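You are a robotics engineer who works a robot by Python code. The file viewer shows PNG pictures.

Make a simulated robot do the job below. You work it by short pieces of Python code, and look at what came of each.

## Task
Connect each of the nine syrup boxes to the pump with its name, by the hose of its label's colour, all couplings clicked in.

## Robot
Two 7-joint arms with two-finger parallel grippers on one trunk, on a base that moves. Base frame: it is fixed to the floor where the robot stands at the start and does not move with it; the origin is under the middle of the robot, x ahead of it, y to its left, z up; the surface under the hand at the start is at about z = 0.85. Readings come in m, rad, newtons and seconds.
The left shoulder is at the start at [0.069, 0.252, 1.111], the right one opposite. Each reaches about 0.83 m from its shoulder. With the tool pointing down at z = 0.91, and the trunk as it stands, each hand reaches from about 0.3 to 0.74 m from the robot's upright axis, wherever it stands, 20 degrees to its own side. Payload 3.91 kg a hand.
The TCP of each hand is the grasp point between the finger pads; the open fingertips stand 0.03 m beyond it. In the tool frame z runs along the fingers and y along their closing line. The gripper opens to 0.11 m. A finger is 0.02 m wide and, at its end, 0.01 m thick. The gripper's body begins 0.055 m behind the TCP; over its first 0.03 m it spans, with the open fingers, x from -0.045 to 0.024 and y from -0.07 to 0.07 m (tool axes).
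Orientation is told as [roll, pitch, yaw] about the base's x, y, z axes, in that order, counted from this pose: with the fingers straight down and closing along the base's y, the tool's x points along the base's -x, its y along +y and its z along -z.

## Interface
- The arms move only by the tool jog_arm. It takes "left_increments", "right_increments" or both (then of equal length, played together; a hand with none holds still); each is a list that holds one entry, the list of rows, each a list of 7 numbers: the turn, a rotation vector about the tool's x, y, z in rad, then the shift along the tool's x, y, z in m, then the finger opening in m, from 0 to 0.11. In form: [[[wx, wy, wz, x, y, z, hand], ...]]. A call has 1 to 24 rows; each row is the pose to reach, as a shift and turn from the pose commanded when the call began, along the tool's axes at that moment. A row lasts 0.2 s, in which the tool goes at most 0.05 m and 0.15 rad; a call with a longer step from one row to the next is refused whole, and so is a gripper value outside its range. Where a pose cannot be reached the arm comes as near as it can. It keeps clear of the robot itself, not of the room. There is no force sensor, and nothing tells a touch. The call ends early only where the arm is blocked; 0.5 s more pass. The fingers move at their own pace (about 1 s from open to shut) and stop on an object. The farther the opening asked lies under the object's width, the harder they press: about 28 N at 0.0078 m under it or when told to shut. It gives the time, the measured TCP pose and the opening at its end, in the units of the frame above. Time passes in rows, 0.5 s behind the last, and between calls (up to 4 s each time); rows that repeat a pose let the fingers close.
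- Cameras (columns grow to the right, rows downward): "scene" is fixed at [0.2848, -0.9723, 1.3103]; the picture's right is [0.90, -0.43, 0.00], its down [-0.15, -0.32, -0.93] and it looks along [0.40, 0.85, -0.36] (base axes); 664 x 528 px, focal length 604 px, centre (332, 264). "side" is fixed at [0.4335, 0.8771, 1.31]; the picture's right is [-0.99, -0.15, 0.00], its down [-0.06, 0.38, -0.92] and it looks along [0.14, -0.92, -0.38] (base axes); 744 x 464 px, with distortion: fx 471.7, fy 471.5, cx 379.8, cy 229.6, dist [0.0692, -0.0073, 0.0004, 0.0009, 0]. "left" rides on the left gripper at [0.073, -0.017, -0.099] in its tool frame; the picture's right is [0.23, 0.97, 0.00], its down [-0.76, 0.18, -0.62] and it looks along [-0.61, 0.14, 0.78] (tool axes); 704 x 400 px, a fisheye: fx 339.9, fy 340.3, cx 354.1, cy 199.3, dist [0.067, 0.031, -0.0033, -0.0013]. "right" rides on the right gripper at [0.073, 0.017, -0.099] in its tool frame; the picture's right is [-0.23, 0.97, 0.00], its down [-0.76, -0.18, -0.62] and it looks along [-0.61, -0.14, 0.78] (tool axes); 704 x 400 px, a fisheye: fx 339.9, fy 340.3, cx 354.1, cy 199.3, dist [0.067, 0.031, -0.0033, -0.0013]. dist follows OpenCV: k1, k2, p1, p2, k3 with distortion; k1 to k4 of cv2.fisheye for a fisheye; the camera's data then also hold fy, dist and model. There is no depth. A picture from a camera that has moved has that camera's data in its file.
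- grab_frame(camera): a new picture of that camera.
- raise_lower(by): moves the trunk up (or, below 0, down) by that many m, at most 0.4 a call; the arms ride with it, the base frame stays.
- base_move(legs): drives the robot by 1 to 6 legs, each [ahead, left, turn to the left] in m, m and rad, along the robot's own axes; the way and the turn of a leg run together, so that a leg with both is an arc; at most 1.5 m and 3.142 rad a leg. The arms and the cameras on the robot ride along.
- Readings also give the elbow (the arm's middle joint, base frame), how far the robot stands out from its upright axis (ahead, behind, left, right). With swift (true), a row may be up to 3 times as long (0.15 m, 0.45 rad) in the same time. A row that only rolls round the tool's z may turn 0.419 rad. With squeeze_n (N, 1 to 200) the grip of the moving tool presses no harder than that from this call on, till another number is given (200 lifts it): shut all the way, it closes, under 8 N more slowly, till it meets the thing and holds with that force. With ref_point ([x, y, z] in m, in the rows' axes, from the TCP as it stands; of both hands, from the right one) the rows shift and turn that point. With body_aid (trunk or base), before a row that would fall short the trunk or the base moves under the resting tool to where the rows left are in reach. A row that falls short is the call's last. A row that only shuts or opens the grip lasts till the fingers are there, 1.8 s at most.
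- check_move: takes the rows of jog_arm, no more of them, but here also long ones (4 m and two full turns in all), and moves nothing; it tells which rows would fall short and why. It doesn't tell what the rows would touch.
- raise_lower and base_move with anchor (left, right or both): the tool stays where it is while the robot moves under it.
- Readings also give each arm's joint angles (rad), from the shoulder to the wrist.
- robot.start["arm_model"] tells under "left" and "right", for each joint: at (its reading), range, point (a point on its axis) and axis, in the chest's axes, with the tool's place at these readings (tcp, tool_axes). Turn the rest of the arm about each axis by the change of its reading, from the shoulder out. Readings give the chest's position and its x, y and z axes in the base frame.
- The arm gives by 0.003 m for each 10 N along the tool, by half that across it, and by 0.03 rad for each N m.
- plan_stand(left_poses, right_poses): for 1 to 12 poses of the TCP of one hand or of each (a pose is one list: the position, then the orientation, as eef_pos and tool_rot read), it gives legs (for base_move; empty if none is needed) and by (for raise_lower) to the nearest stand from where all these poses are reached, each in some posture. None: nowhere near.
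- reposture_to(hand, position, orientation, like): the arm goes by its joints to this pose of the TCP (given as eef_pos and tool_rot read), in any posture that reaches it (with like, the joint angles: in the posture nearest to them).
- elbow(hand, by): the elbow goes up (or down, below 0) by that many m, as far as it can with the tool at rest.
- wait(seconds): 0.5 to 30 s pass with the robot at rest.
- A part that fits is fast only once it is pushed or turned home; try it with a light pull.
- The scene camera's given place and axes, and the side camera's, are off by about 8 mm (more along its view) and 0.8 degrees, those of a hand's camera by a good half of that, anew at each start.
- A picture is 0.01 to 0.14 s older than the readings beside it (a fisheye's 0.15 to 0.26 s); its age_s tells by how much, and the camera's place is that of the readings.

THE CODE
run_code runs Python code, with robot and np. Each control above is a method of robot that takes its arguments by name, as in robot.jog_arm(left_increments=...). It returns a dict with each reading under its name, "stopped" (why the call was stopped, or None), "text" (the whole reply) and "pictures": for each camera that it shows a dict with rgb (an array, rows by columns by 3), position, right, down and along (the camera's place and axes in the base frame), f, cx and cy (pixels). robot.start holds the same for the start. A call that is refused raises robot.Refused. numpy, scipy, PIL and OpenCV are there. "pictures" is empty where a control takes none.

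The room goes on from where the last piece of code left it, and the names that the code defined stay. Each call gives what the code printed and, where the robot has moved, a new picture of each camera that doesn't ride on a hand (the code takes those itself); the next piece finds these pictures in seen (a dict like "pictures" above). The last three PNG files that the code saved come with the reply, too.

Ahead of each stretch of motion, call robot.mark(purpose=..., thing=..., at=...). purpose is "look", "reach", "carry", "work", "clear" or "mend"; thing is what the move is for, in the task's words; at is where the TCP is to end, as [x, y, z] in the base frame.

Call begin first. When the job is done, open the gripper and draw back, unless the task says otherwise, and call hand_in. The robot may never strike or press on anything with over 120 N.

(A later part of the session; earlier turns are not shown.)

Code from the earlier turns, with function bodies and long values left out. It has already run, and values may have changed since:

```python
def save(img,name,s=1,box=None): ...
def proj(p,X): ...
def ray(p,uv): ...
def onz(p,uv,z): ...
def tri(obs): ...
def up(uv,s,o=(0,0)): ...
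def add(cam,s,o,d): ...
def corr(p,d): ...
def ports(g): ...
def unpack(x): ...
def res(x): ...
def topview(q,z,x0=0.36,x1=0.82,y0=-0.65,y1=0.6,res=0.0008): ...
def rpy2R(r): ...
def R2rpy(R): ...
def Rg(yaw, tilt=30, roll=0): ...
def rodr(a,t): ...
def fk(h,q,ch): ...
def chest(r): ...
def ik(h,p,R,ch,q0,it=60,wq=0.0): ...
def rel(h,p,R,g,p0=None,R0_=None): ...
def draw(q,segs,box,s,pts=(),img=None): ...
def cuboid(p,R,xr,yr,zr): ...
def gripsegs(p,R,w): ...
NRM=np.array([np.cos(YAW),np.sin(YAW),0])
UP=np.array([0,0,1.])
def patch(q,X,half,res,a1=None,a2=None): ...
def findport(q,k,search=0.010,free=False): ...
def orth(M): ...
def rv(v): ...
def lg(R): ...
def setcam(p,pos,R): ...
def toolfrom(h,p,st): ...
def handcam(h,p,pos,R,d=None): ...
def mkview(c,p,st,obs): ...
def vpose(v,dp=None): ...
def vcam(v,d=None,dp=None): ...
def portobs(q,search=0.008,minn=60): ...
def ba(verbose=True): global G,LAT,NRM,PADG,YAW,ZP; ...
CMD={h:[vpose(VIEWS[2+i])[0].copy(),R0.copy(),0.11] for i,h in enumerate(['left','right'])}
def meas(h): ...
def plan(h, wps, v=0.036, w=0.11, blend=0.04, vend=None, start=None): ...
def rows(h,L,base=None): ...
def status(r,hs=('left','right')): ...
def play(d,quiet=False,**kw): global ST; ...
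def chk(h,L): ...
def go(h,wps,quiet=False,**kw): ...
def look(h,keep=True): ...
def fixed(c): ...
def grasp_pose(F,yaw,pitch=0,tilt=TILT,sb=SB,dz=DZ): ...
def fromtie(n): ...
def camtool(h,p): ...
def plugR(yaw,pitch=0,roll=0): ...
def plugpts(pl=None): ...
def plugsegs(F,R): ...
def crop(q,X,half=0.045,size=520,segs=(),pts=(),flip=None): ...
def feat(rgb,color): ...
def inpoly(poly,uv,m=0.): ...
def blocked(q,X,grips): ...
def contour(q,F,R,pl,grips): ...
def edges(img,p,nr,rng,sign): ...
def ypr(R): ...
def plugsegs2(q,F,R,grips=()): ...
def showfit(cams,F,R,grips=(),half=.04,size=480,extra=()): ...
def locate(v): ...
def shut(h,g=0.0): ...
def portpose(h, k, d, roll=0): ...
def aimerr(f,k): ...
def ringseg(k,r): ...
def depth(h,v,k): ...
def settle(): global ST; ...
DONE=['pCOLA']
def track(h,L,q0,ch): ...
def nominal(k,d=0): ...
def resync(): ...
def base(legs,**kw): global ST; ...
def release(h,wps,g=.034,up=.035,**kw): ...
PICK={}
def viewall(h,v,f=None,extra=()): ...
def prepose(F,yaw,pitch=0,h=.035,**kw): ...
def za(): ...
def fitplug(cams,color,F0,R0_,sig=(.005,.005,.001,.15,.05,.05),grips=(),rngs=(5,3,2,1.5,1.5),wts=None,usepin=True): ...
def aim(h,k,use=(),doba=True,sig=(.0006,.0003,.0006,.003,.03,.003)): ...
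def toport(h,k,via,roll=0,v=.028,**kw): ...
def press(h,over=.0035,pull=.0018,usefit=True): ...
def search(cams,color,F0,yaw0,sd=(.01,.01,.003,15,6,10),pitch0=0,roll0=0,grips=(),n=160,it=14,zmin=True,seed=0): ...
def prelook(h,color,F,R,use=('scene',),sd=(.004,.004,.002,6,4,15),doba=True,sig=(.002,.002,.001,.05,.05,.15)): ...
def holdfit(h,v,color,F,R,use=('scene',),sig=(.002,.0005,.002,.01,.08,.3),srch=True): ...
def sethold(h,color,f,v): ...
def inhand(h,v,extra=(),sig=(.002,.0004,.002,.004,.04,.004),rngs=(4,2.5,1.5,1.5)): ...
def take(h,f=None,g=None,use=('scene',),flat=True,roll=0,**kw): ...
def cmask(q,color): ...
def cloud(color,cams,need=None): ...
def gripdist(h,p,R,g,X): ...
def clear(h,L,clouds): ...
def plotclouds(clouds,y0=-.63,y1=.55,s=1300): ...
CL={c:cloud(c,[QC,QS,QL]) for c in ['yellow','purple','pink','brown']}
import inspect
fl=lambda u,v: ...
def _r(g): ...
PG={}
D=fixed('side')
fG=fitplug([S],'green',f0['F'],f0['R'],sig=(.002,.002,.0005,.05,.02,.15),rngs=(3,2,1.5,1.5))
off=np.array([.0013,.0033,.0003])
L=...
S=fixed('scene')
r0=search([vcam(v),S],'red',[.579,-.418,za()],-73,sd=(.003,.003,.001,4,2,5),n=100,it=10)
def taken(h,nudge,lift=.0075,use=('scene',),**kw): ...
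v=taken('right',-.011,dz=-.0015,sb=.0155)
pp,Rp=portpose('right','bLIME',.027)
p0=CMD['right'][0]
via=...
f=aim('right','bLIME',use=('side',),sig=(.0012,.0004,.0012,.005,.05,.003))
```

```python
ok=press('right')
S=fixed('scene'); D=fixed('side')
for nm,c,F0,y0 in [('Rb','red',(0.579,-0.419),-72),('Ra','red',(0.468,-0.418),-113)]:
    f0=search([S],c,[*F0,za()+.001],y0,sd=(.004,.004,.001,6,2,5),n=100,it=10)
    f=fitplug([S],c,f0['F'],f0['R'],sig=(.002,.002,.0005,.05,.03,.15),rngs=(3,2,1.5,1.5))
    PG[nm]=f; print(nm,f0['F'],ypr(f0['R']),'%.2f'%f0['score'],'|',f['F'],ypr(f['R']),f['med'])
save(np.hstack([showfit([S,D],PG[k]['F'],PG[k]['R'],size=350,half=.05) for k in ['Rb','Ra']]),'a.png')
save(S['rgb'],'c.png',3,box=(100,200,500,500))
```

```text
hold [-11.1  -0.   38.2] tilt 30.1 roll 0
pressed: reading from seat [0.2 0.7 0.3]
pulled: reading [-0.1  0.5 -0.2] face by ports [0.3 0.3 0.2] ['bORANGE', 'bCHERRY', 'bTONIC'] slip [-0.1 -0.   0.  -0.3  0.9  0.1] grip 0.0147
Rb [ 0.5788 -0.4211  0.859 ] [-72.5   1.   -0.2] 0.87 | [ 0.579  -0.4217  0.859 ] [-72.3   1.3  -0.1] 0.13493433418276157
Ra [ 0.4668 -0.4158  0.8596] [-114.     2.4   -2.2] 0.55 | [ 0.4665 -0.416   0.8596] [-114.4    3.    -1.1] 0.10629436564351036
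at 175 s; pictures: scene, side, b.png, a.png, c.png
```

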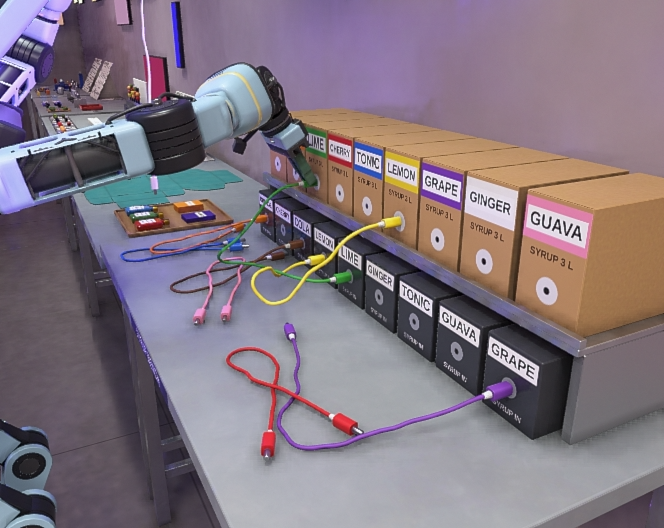

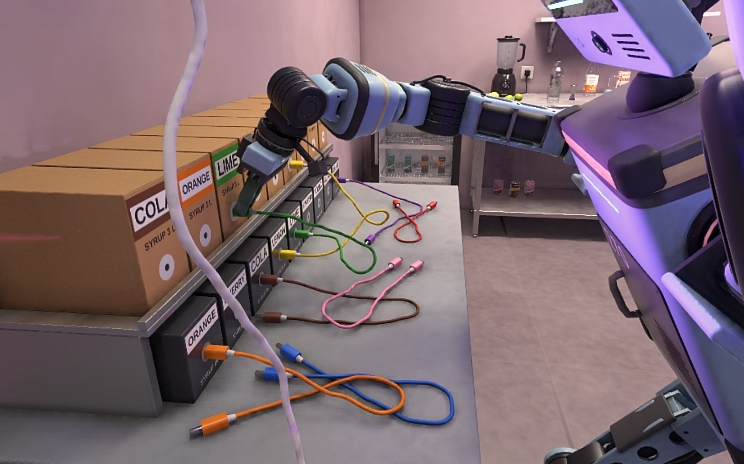

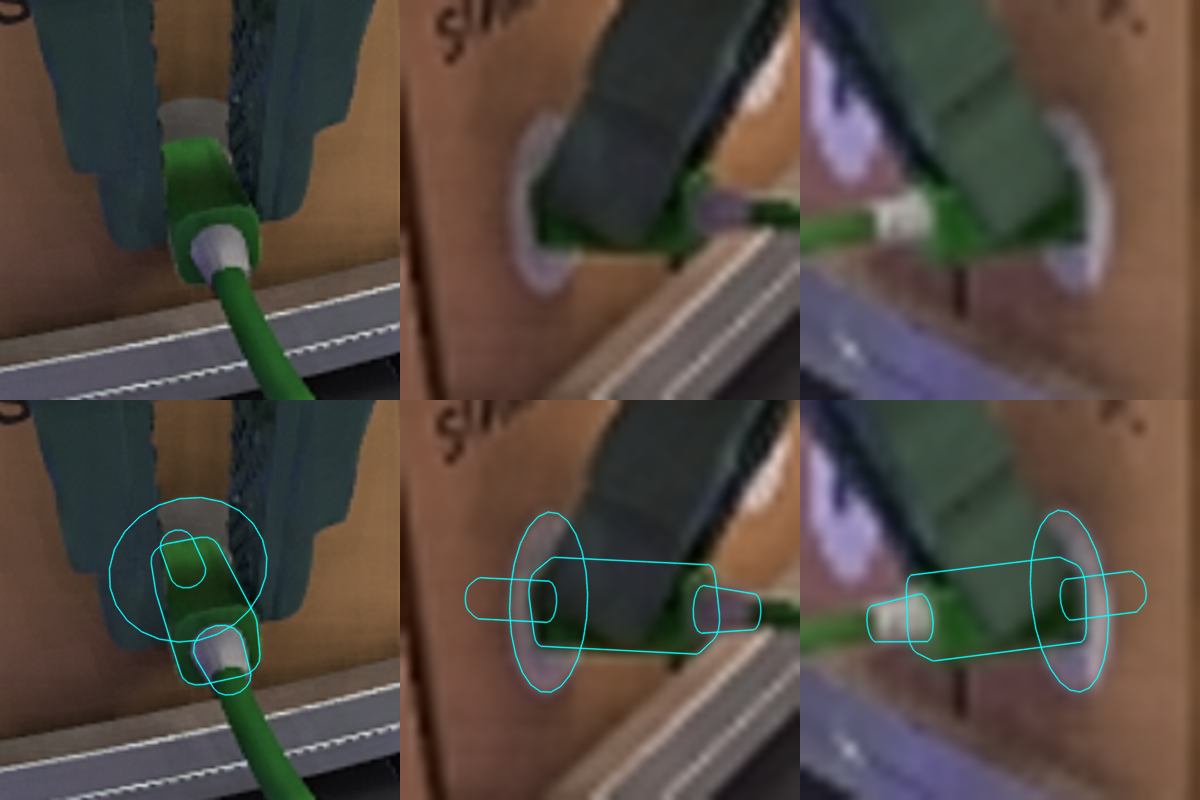

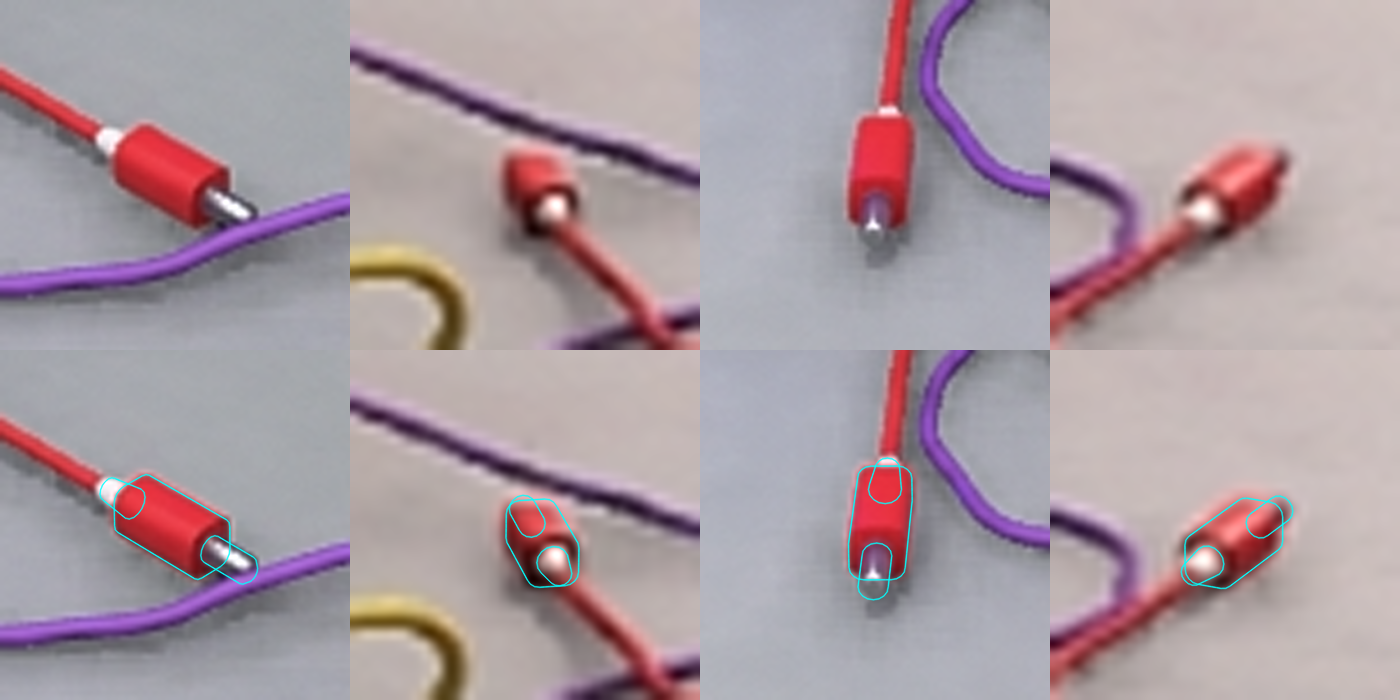

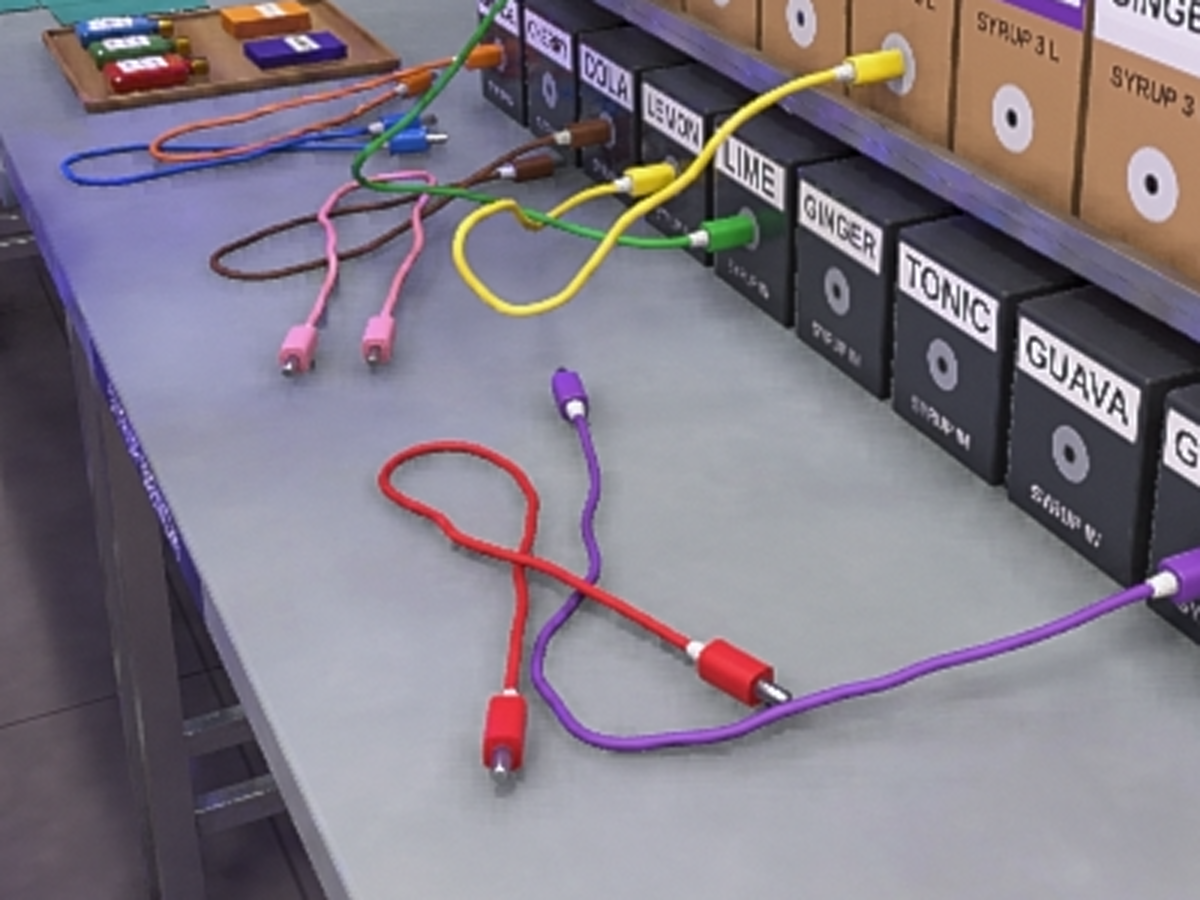

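```python
DONE.append('bLIME')
fR=PG['Rb']; pp,Rp=prepose(fR['F'],-72.3,0,dz=-.001)
robot.mark(purpose='reach',thing='red hose coupling',at=pp.tolist())
L=release('right',[(np.array([.68,.09,1.13]),Rg(-3),.03),(np.array([.61,-.17,1.11]),Rg(-40),.03),(pp+[0,.03,.08],Rp,.03),(pp,Rp,.03)],g=.03,v=.04)
CL['yellow']=cloud('yellow',[S,D]); clear('right',L,{'yellow':CL['yellow']})
play({'right':L})
f=prelook('right','red',fR['F'],fR['R'],use=('scene',),sd=(.002,.002,.001,3,3,5))
```

```text
yellow {'finger': (88, 7), 'body': (117, 15), 'wrist': (146, 20), 'cam': (82, 20)} of 21
right at [ 0.5677 -0.3834  0.9182] rot [ -0.2 -30.1 -72.5] err mm [ 0.5  1.1 -0.8] deg [-0.18  0.1  -0.27] grip 0.0298 elbow [ 0.23 -0.35  1.12] q [ 2.13  1.32 -1.74  1.62  1.05 -1.48  1.62]
ports [] dp [0. 0. 0. 0. 0. 0.] act-cmd [ 1.2 -0.8  0.5]
search [ 0.579  -0.4213  0.8592] [-71.3   1.5  -2.4] 0.65
plug [ 0.5789 -0.4198  0.8584] [-70.5   0.2   0.8] sd [ 0.3  0.2  0.3  6.7 11.7 40.3] med 0.26 za 0.8580
at 180 s; pictures: scene, side, a.png, b.png
```

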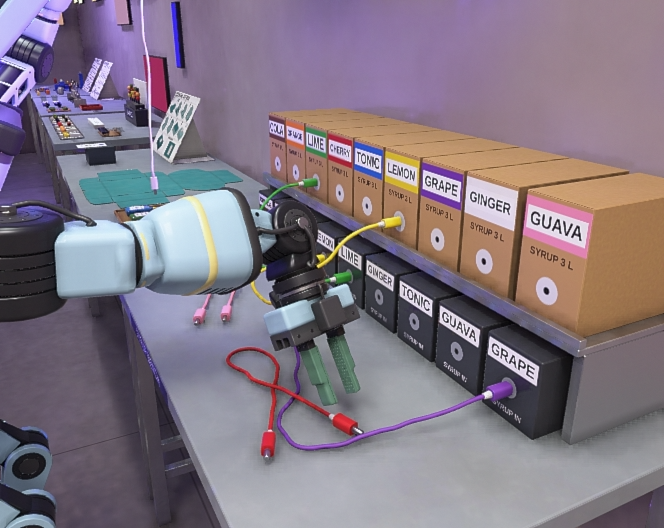

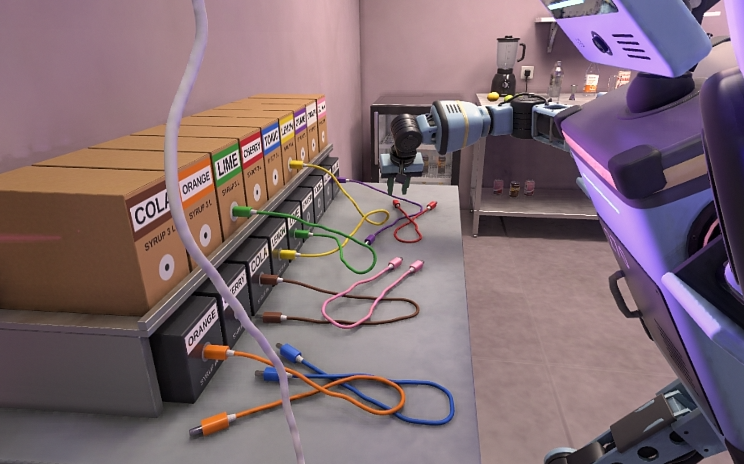

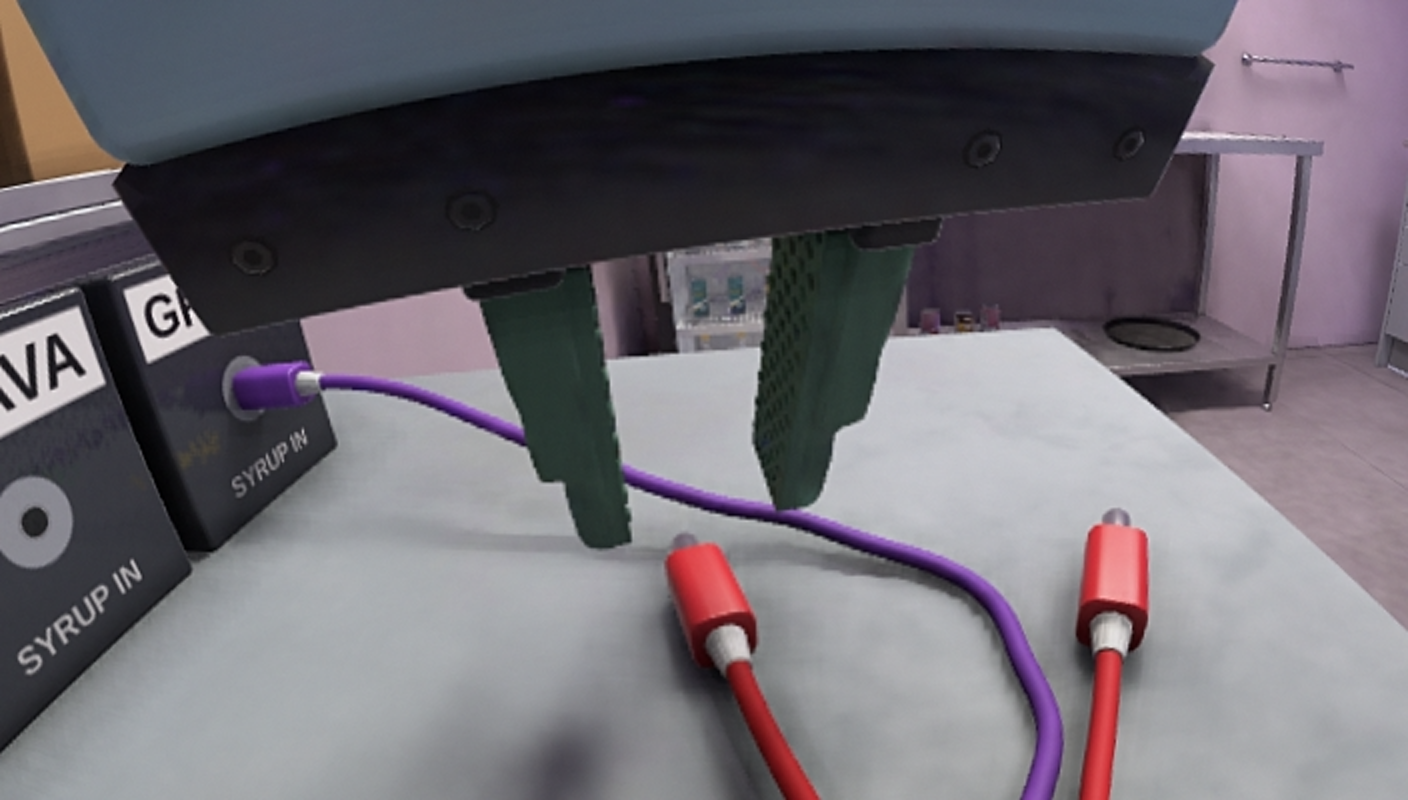

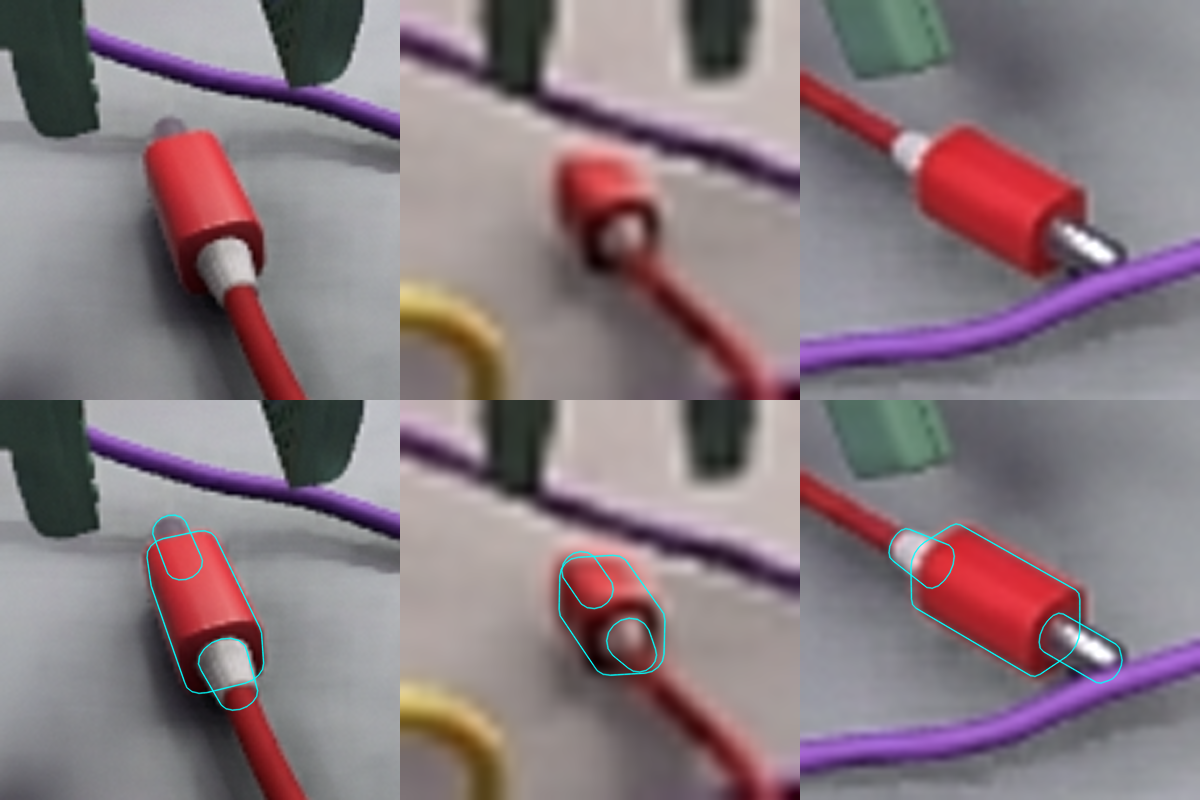

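```python
pg,_=grasp_pose(f['F'],ypr(f['R'])[0],0,dz=-.001)
robot.mark(purpose='reach',thing='red hose coupling',at=pg.tolist())
v=take('right',flat=False,dz=-.001,sb=.015)
```

```text
right at [ 0.5682 -0.3901  0.8853] rot [ -0.2 -30.  -70.5] err mm [0.6 0.7 2.5] deg [-0.09  0.18 -0.09] grip 0.0148 elbow [ 0.24 -0.36  1.11] q [ 2.06  1.32 -1.76  1.6   1.03 -1.37  1.61]
tcp-aim [-0.5  0.5  1.2] []
plug [ 0.5781 -0.4197  0.8588] [-70.5   0.9  -0. ] shift [-0.4 -0.2  0.5  0.5 11.9  2.6] med 0.15
hold [-13.4  -0.2  37.4] tilt 29.2 roll 0
at 182 s; pictures: scene, side, a.png, b.png
```

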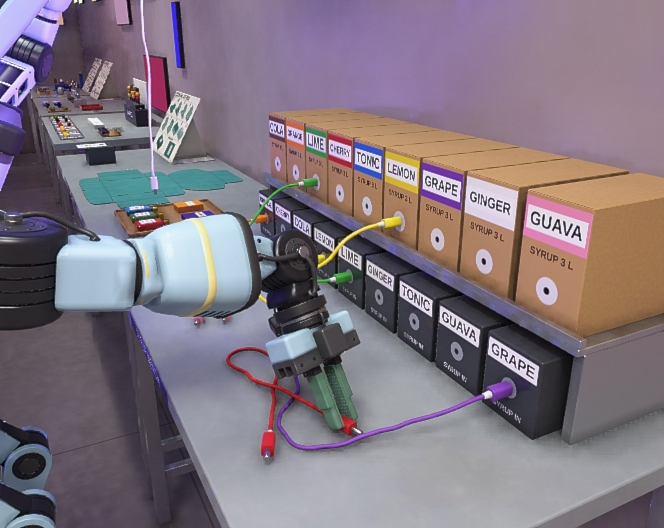

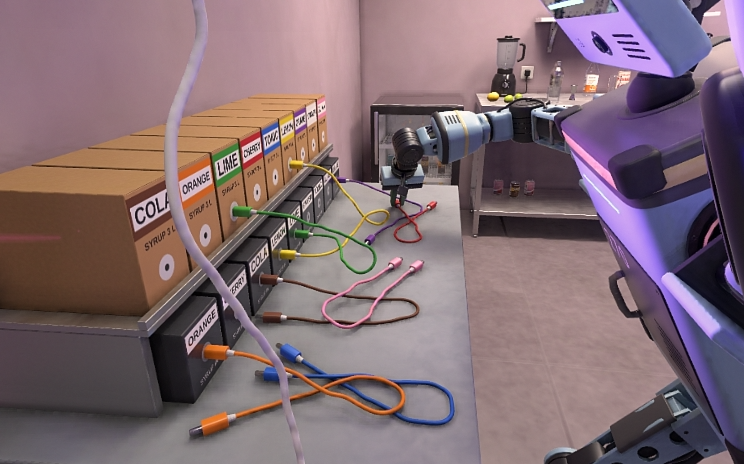

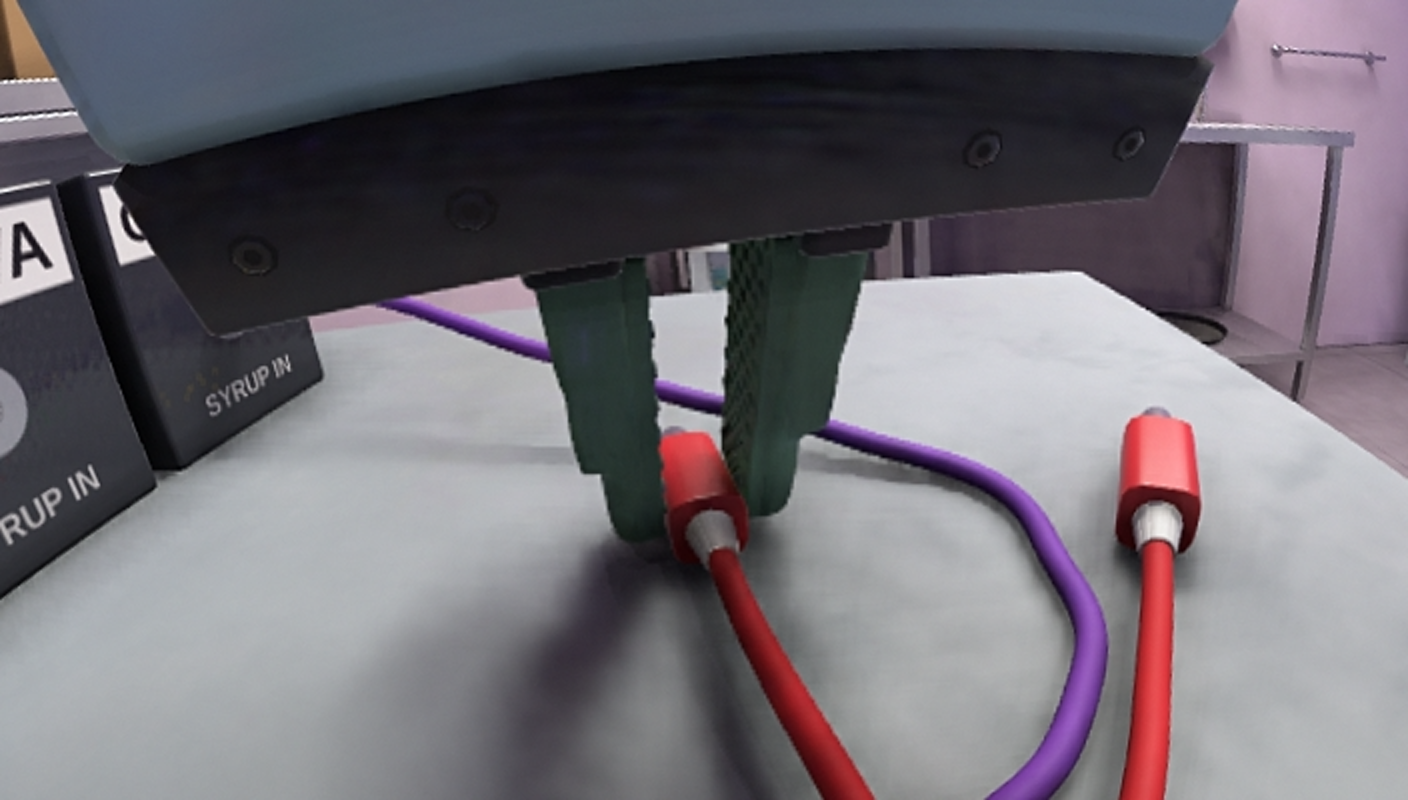

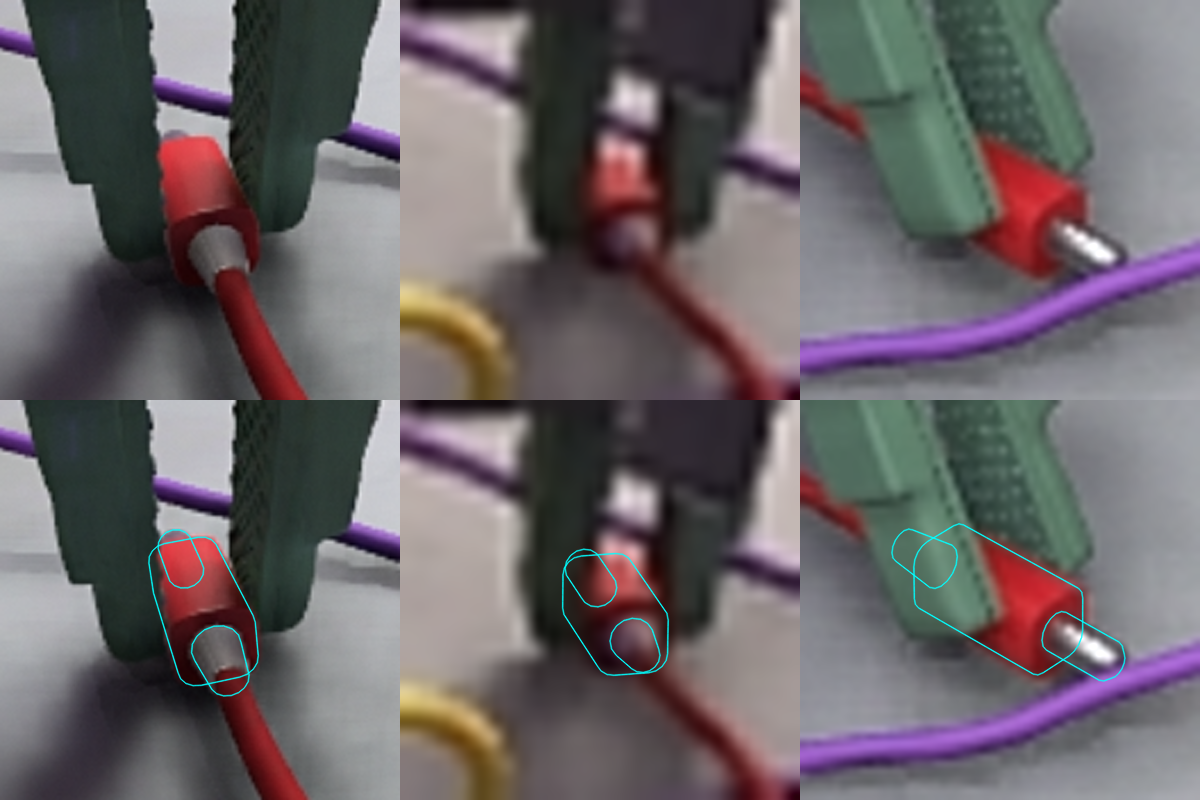

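```python
pp,Rp=portpose('right','bCHERRY',.027)
robot.mark(purpose='carry',thing='red hose coupling to the CHERRY box',at=pp.tolist())
p0=CMD['right'][0]
via=[(p0+[-.005,.01,.05],None,0),(np.array([.565,-.30,1.07]),Rg(-55),0),(np.array([.575,-.12,1.15]),Rg(-20),0),(np.array([.63,.04,1.13]),Rg(0),0)]
toport('right','bCHERRY',via,v=.028)
f=aim('right','bCHERRY',use=('side',),sig=(.0012,.0004,.0012,.005,.05,.003))
```

```text
right at [0.7379 0.0501 1.0574] rot [ -0.1 -29.3   1.2] err mm [0.5 1.6 0.7] deg [-0.05 -0.17  0.24] grip 0.0148 elbow [ 0.42 -0.17  1.18] q [ 2.29  0.48 -1.58  1.35  1.35 -1.37  0.88]
ports ['bTONIC', 'pGINGER', 'pTONIC', 'bGRAPE'] dp [-0.2 -0.3  0.1 -0.   0.1 -0.1] act-cmd [-0.4  0.3  0.6]
aim by hold [-13.7   0.4   0.7] by fit [-14.    0.3   0.8] [ 1.  0. -0.] shift [-0.3 -0.   0.2 -0.8 -2.   0.2] bias [0.6 0.6 0.2 0.1] med 0.19
at 189 s; pictures: scene, side, a.png, b.png
```

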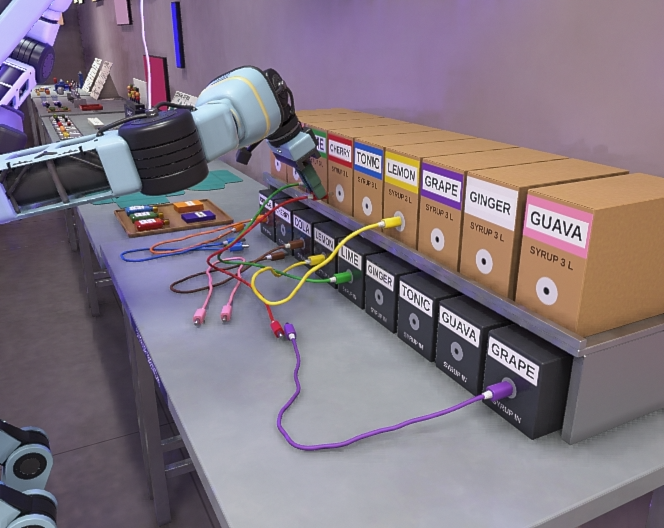

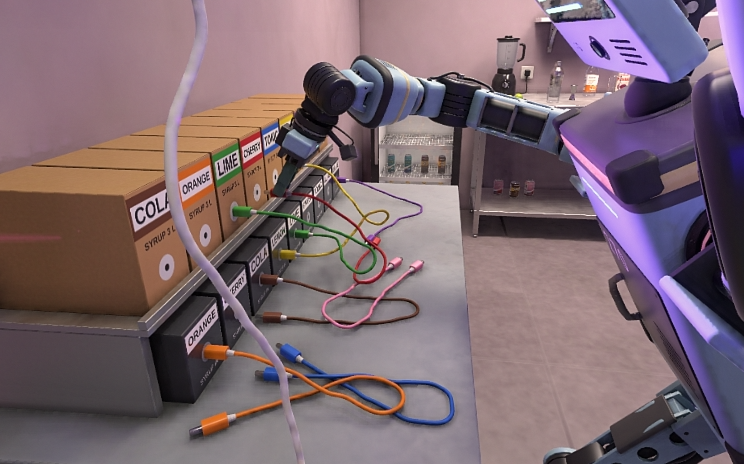

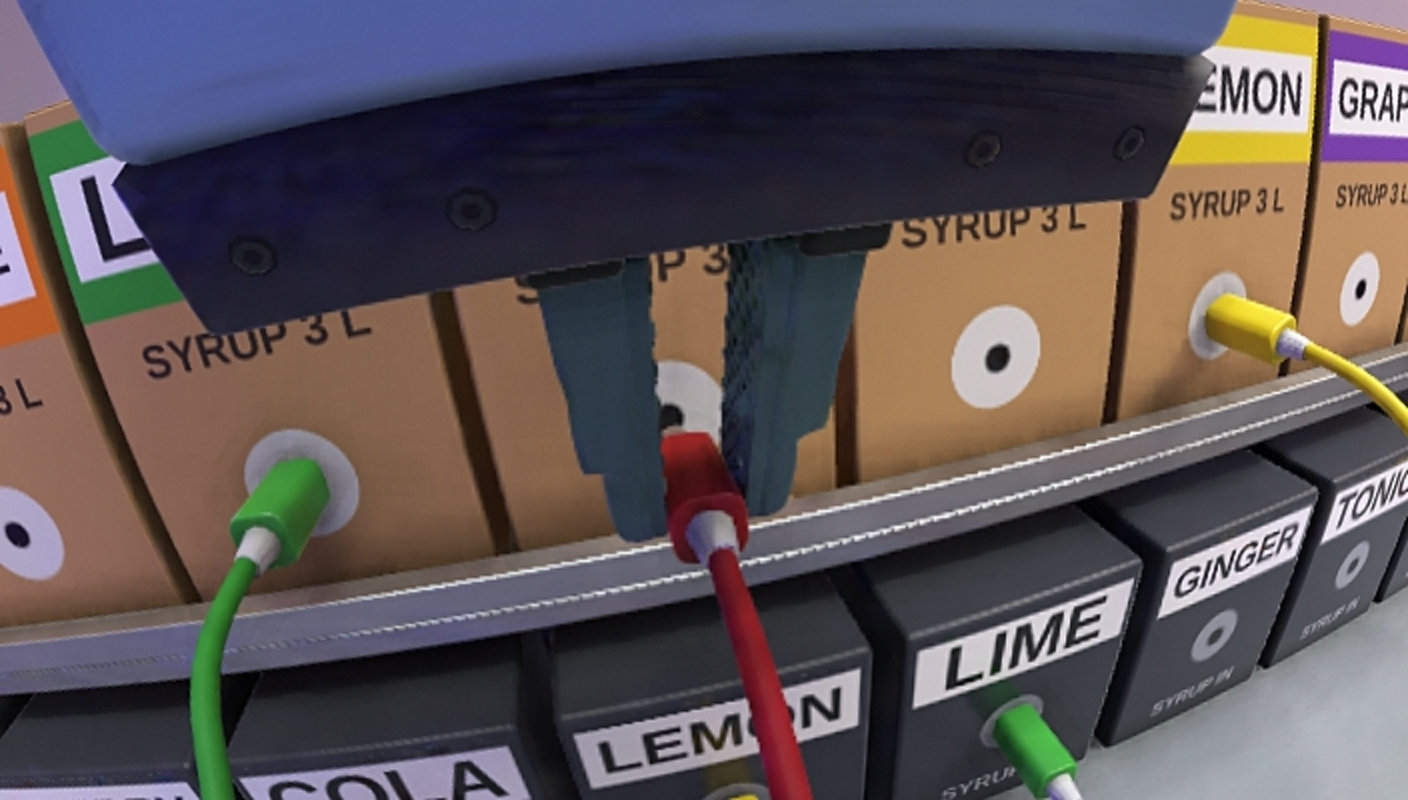

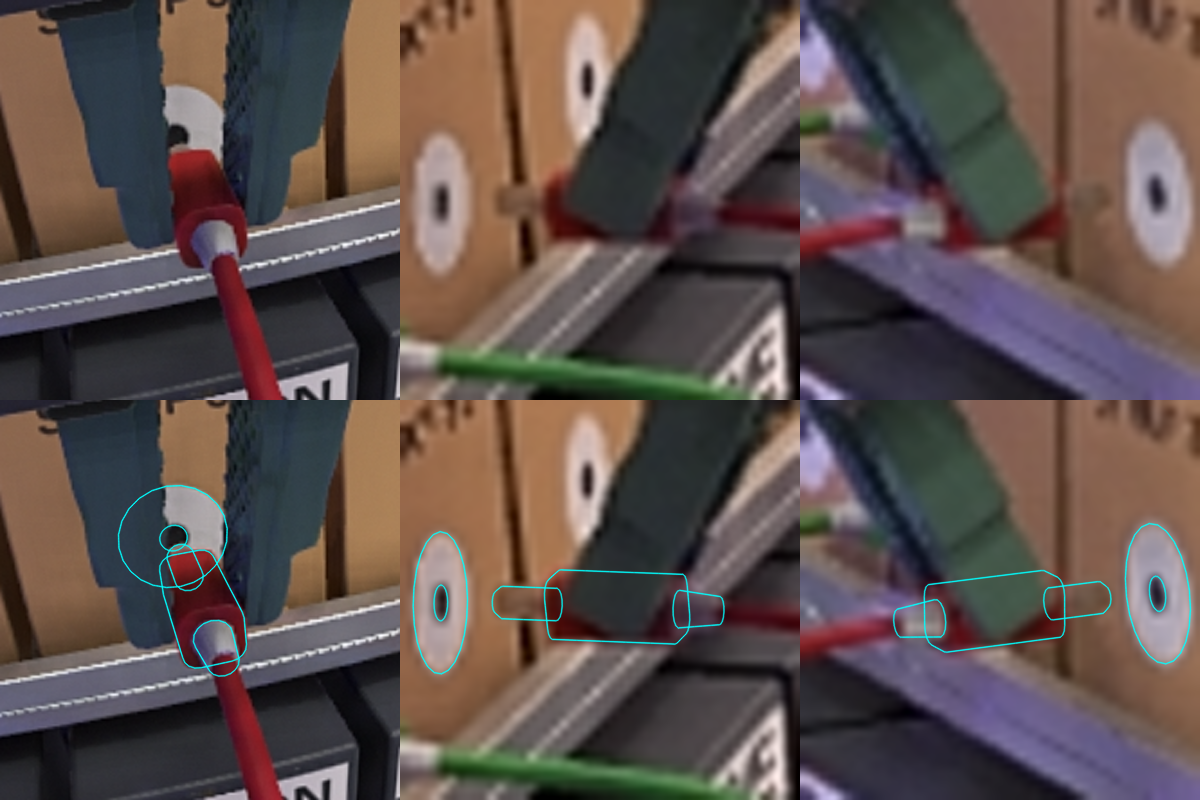

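```python
ok=press('right')
S=fixed('scene'); D=fixed('side')
save(S['rgb'],'a.png',5,box=(150,190,410,370)); save(D['rgb'],'c.png',5,box=(240,160,480,340))
```

```text
hold [-13.1  -0.2  37.1] tilt 29.3 roll 0
pressed: reading from seat [-1.3 -0.4  0.5]
pulled: reading [-1.3  0.2  0.3] face by ports [-0.7  0.3 -0.1] ['bTONIC', 'pGINGER'] slip [-0.1 -0.   0.1 -0.4  0.2  0.2] grip 0.0148
at 192 s; pictures: scene, side, b.png, a.png, c.png
```

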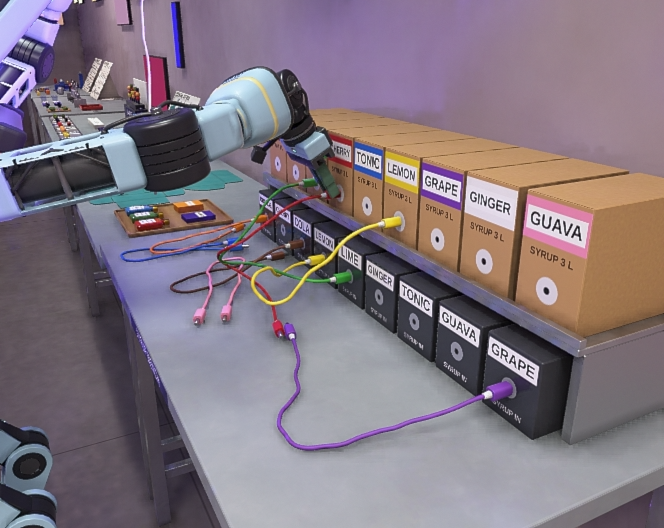

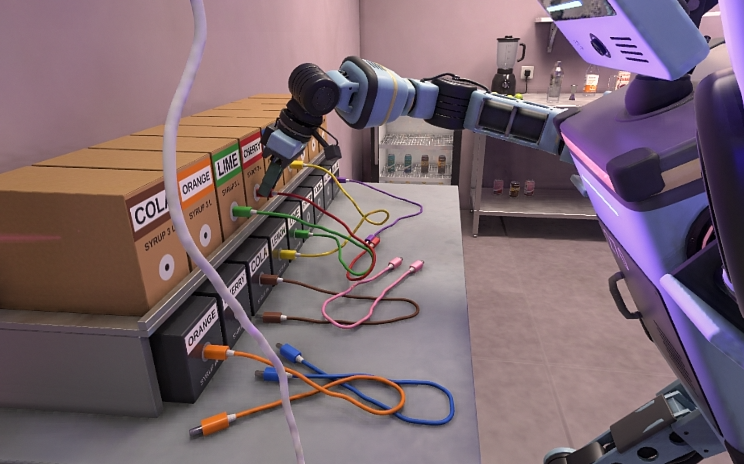

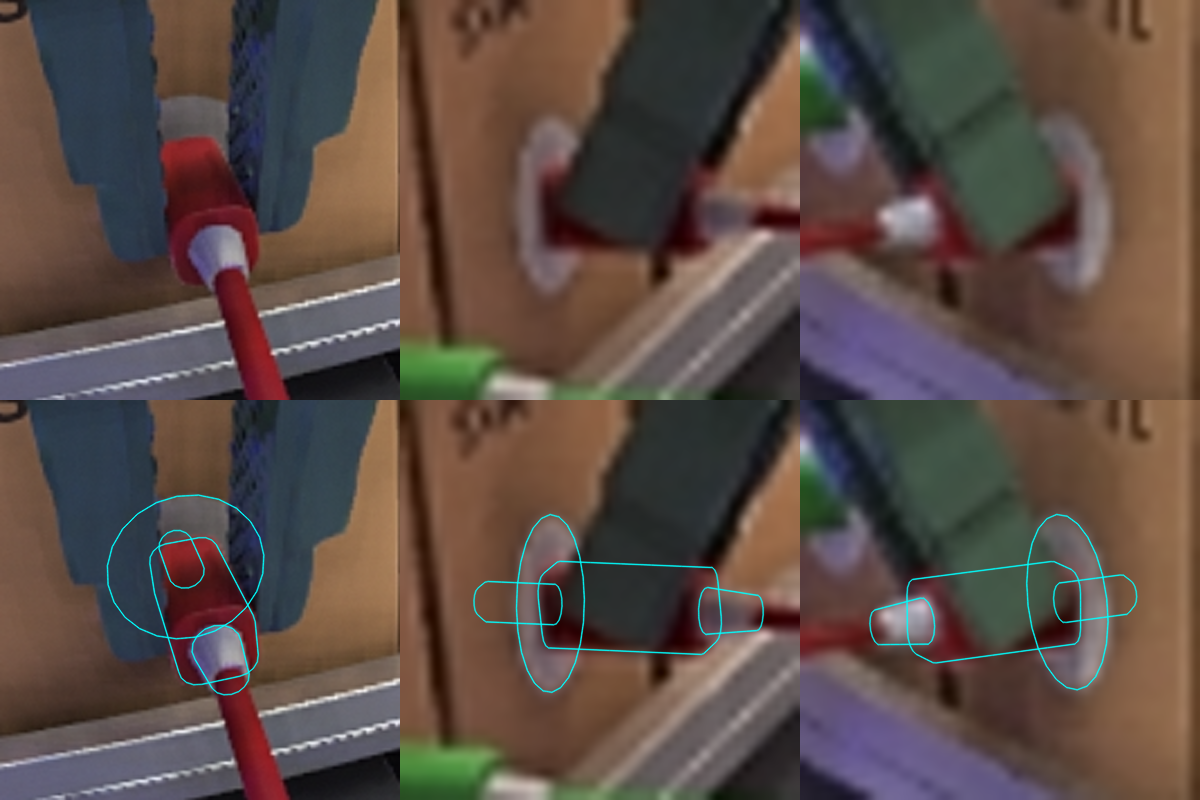

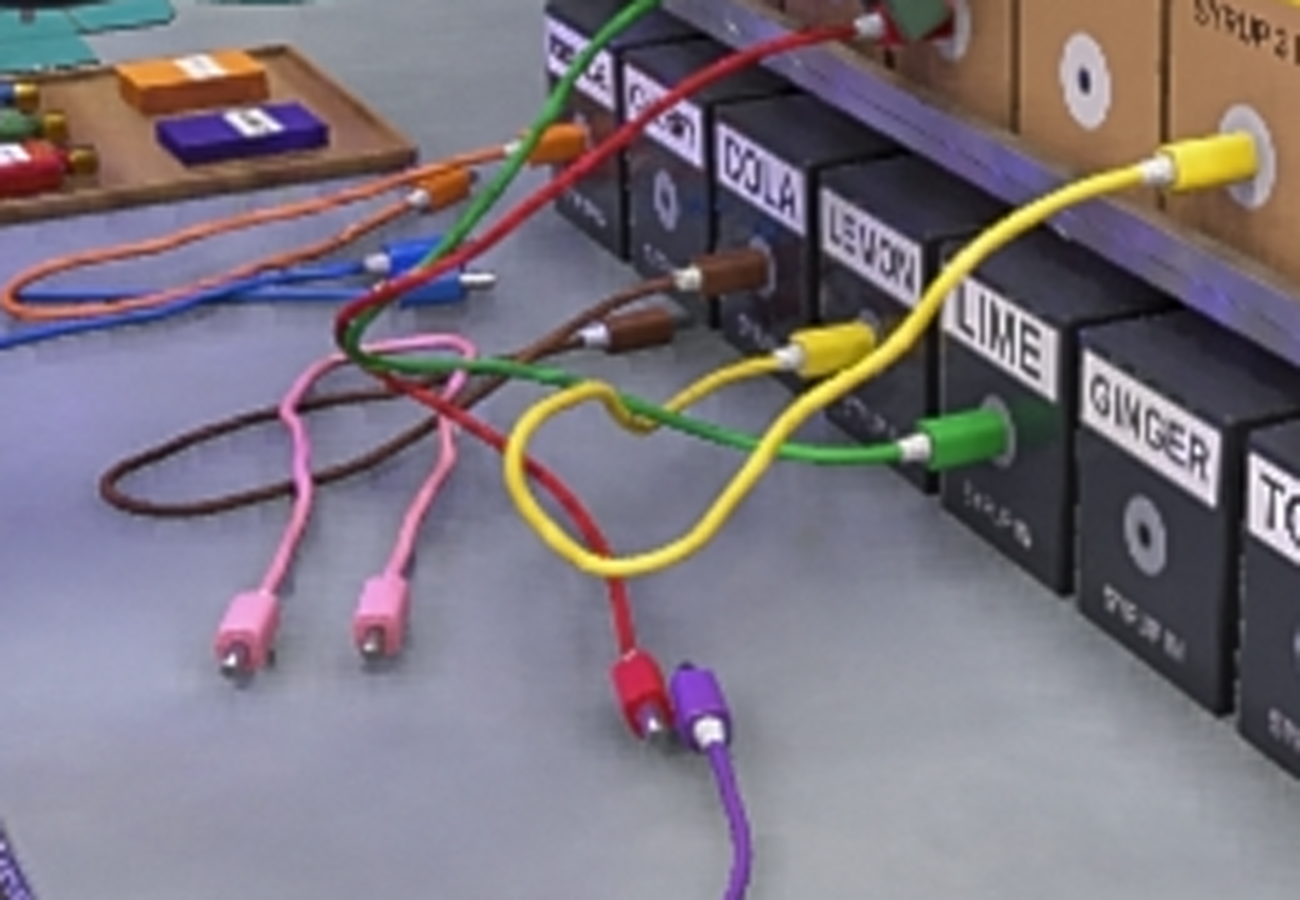

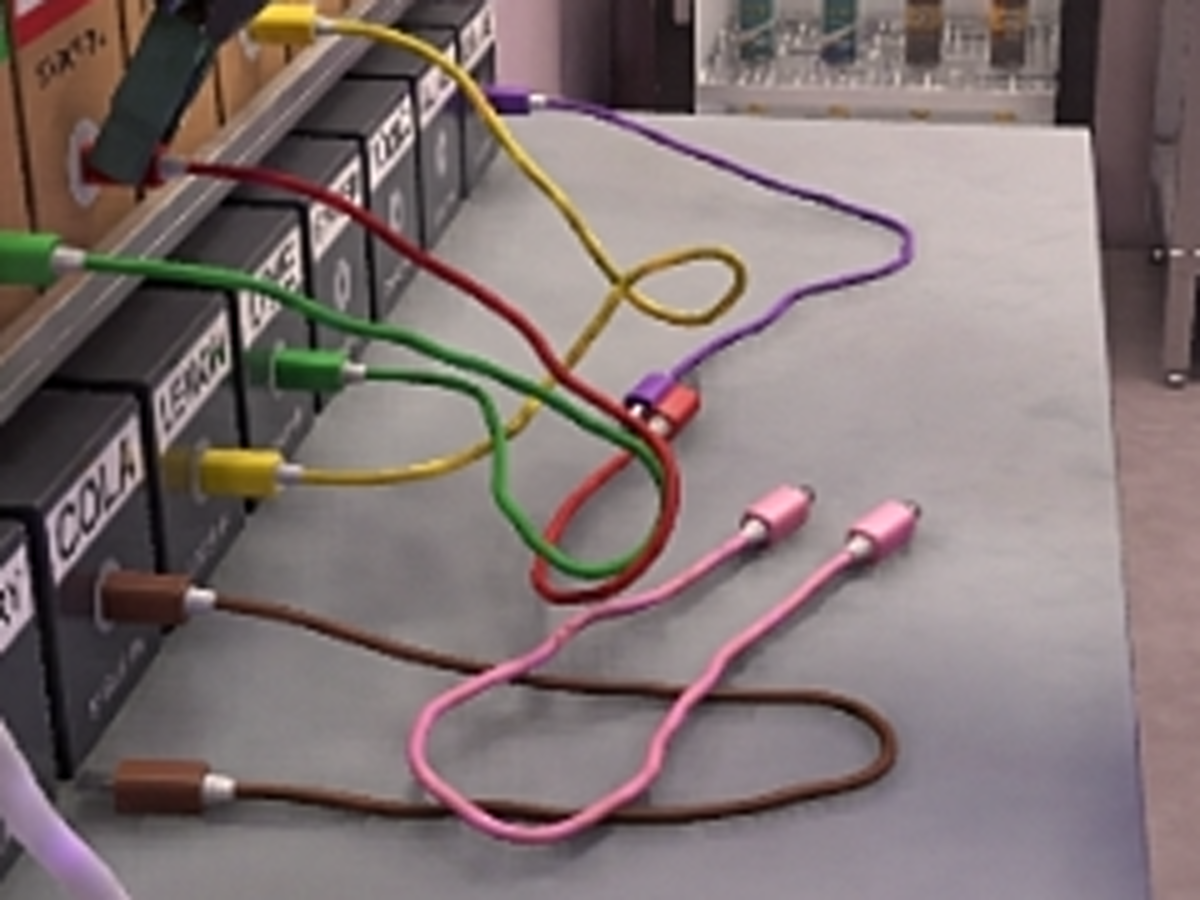

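```python
p1=meas('right')[0].copy()
robot.mark(purpose='work',thing='try the red coupling in the CHERRY box with a light pull',at=p1.tolist())
play({'right':plan('right',[(CMD['right'][0]-NRM*.002,None,0)],v=.004)},quiet=True); settle()
v2=locate(look('right',False)); f=inhand('right',v2,sig=(.0006,.0003,.0006,.003,.03,.003))
print((meas('right')[0]-p1)*1e3,depth('right',v2,'bCHERRY').round(1),list(v2['obs']),(f['x']*1e3).round(1))
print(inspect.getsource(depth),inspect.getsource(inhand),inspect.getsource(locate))
```

```text
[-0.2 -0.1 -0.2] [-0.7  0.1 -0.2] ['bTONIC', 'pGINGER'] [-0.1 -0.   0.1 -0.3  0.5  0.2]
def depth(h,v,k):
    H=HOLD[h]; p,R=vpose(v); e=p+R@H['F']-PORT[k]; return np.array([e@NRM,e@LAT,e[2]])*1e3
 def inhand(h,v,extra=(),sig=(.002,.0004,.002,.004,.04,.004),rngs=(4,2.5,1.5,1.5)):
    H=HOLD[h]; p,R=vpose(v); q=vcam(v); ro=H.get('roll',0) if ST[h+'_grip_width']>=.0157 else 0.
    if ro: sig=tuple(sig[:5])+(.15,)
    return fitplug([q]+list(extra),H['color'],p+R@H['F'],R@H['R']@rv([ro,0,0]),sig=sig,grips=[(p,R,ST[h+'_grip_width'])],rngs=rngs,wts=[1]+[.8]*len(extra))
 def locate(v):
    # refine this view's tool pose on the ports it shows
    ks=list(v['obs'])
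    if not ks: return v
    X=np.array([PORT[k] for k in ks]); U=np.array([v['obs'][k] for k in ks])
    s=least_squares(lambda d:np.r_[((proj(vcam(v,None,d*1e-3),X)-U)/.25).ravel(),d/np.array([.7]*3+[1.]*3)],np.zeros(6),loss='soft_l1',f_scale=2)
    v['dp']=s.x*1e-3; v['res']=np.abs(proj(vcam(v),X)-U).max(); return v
at 194 s; pictures: scene, side
```

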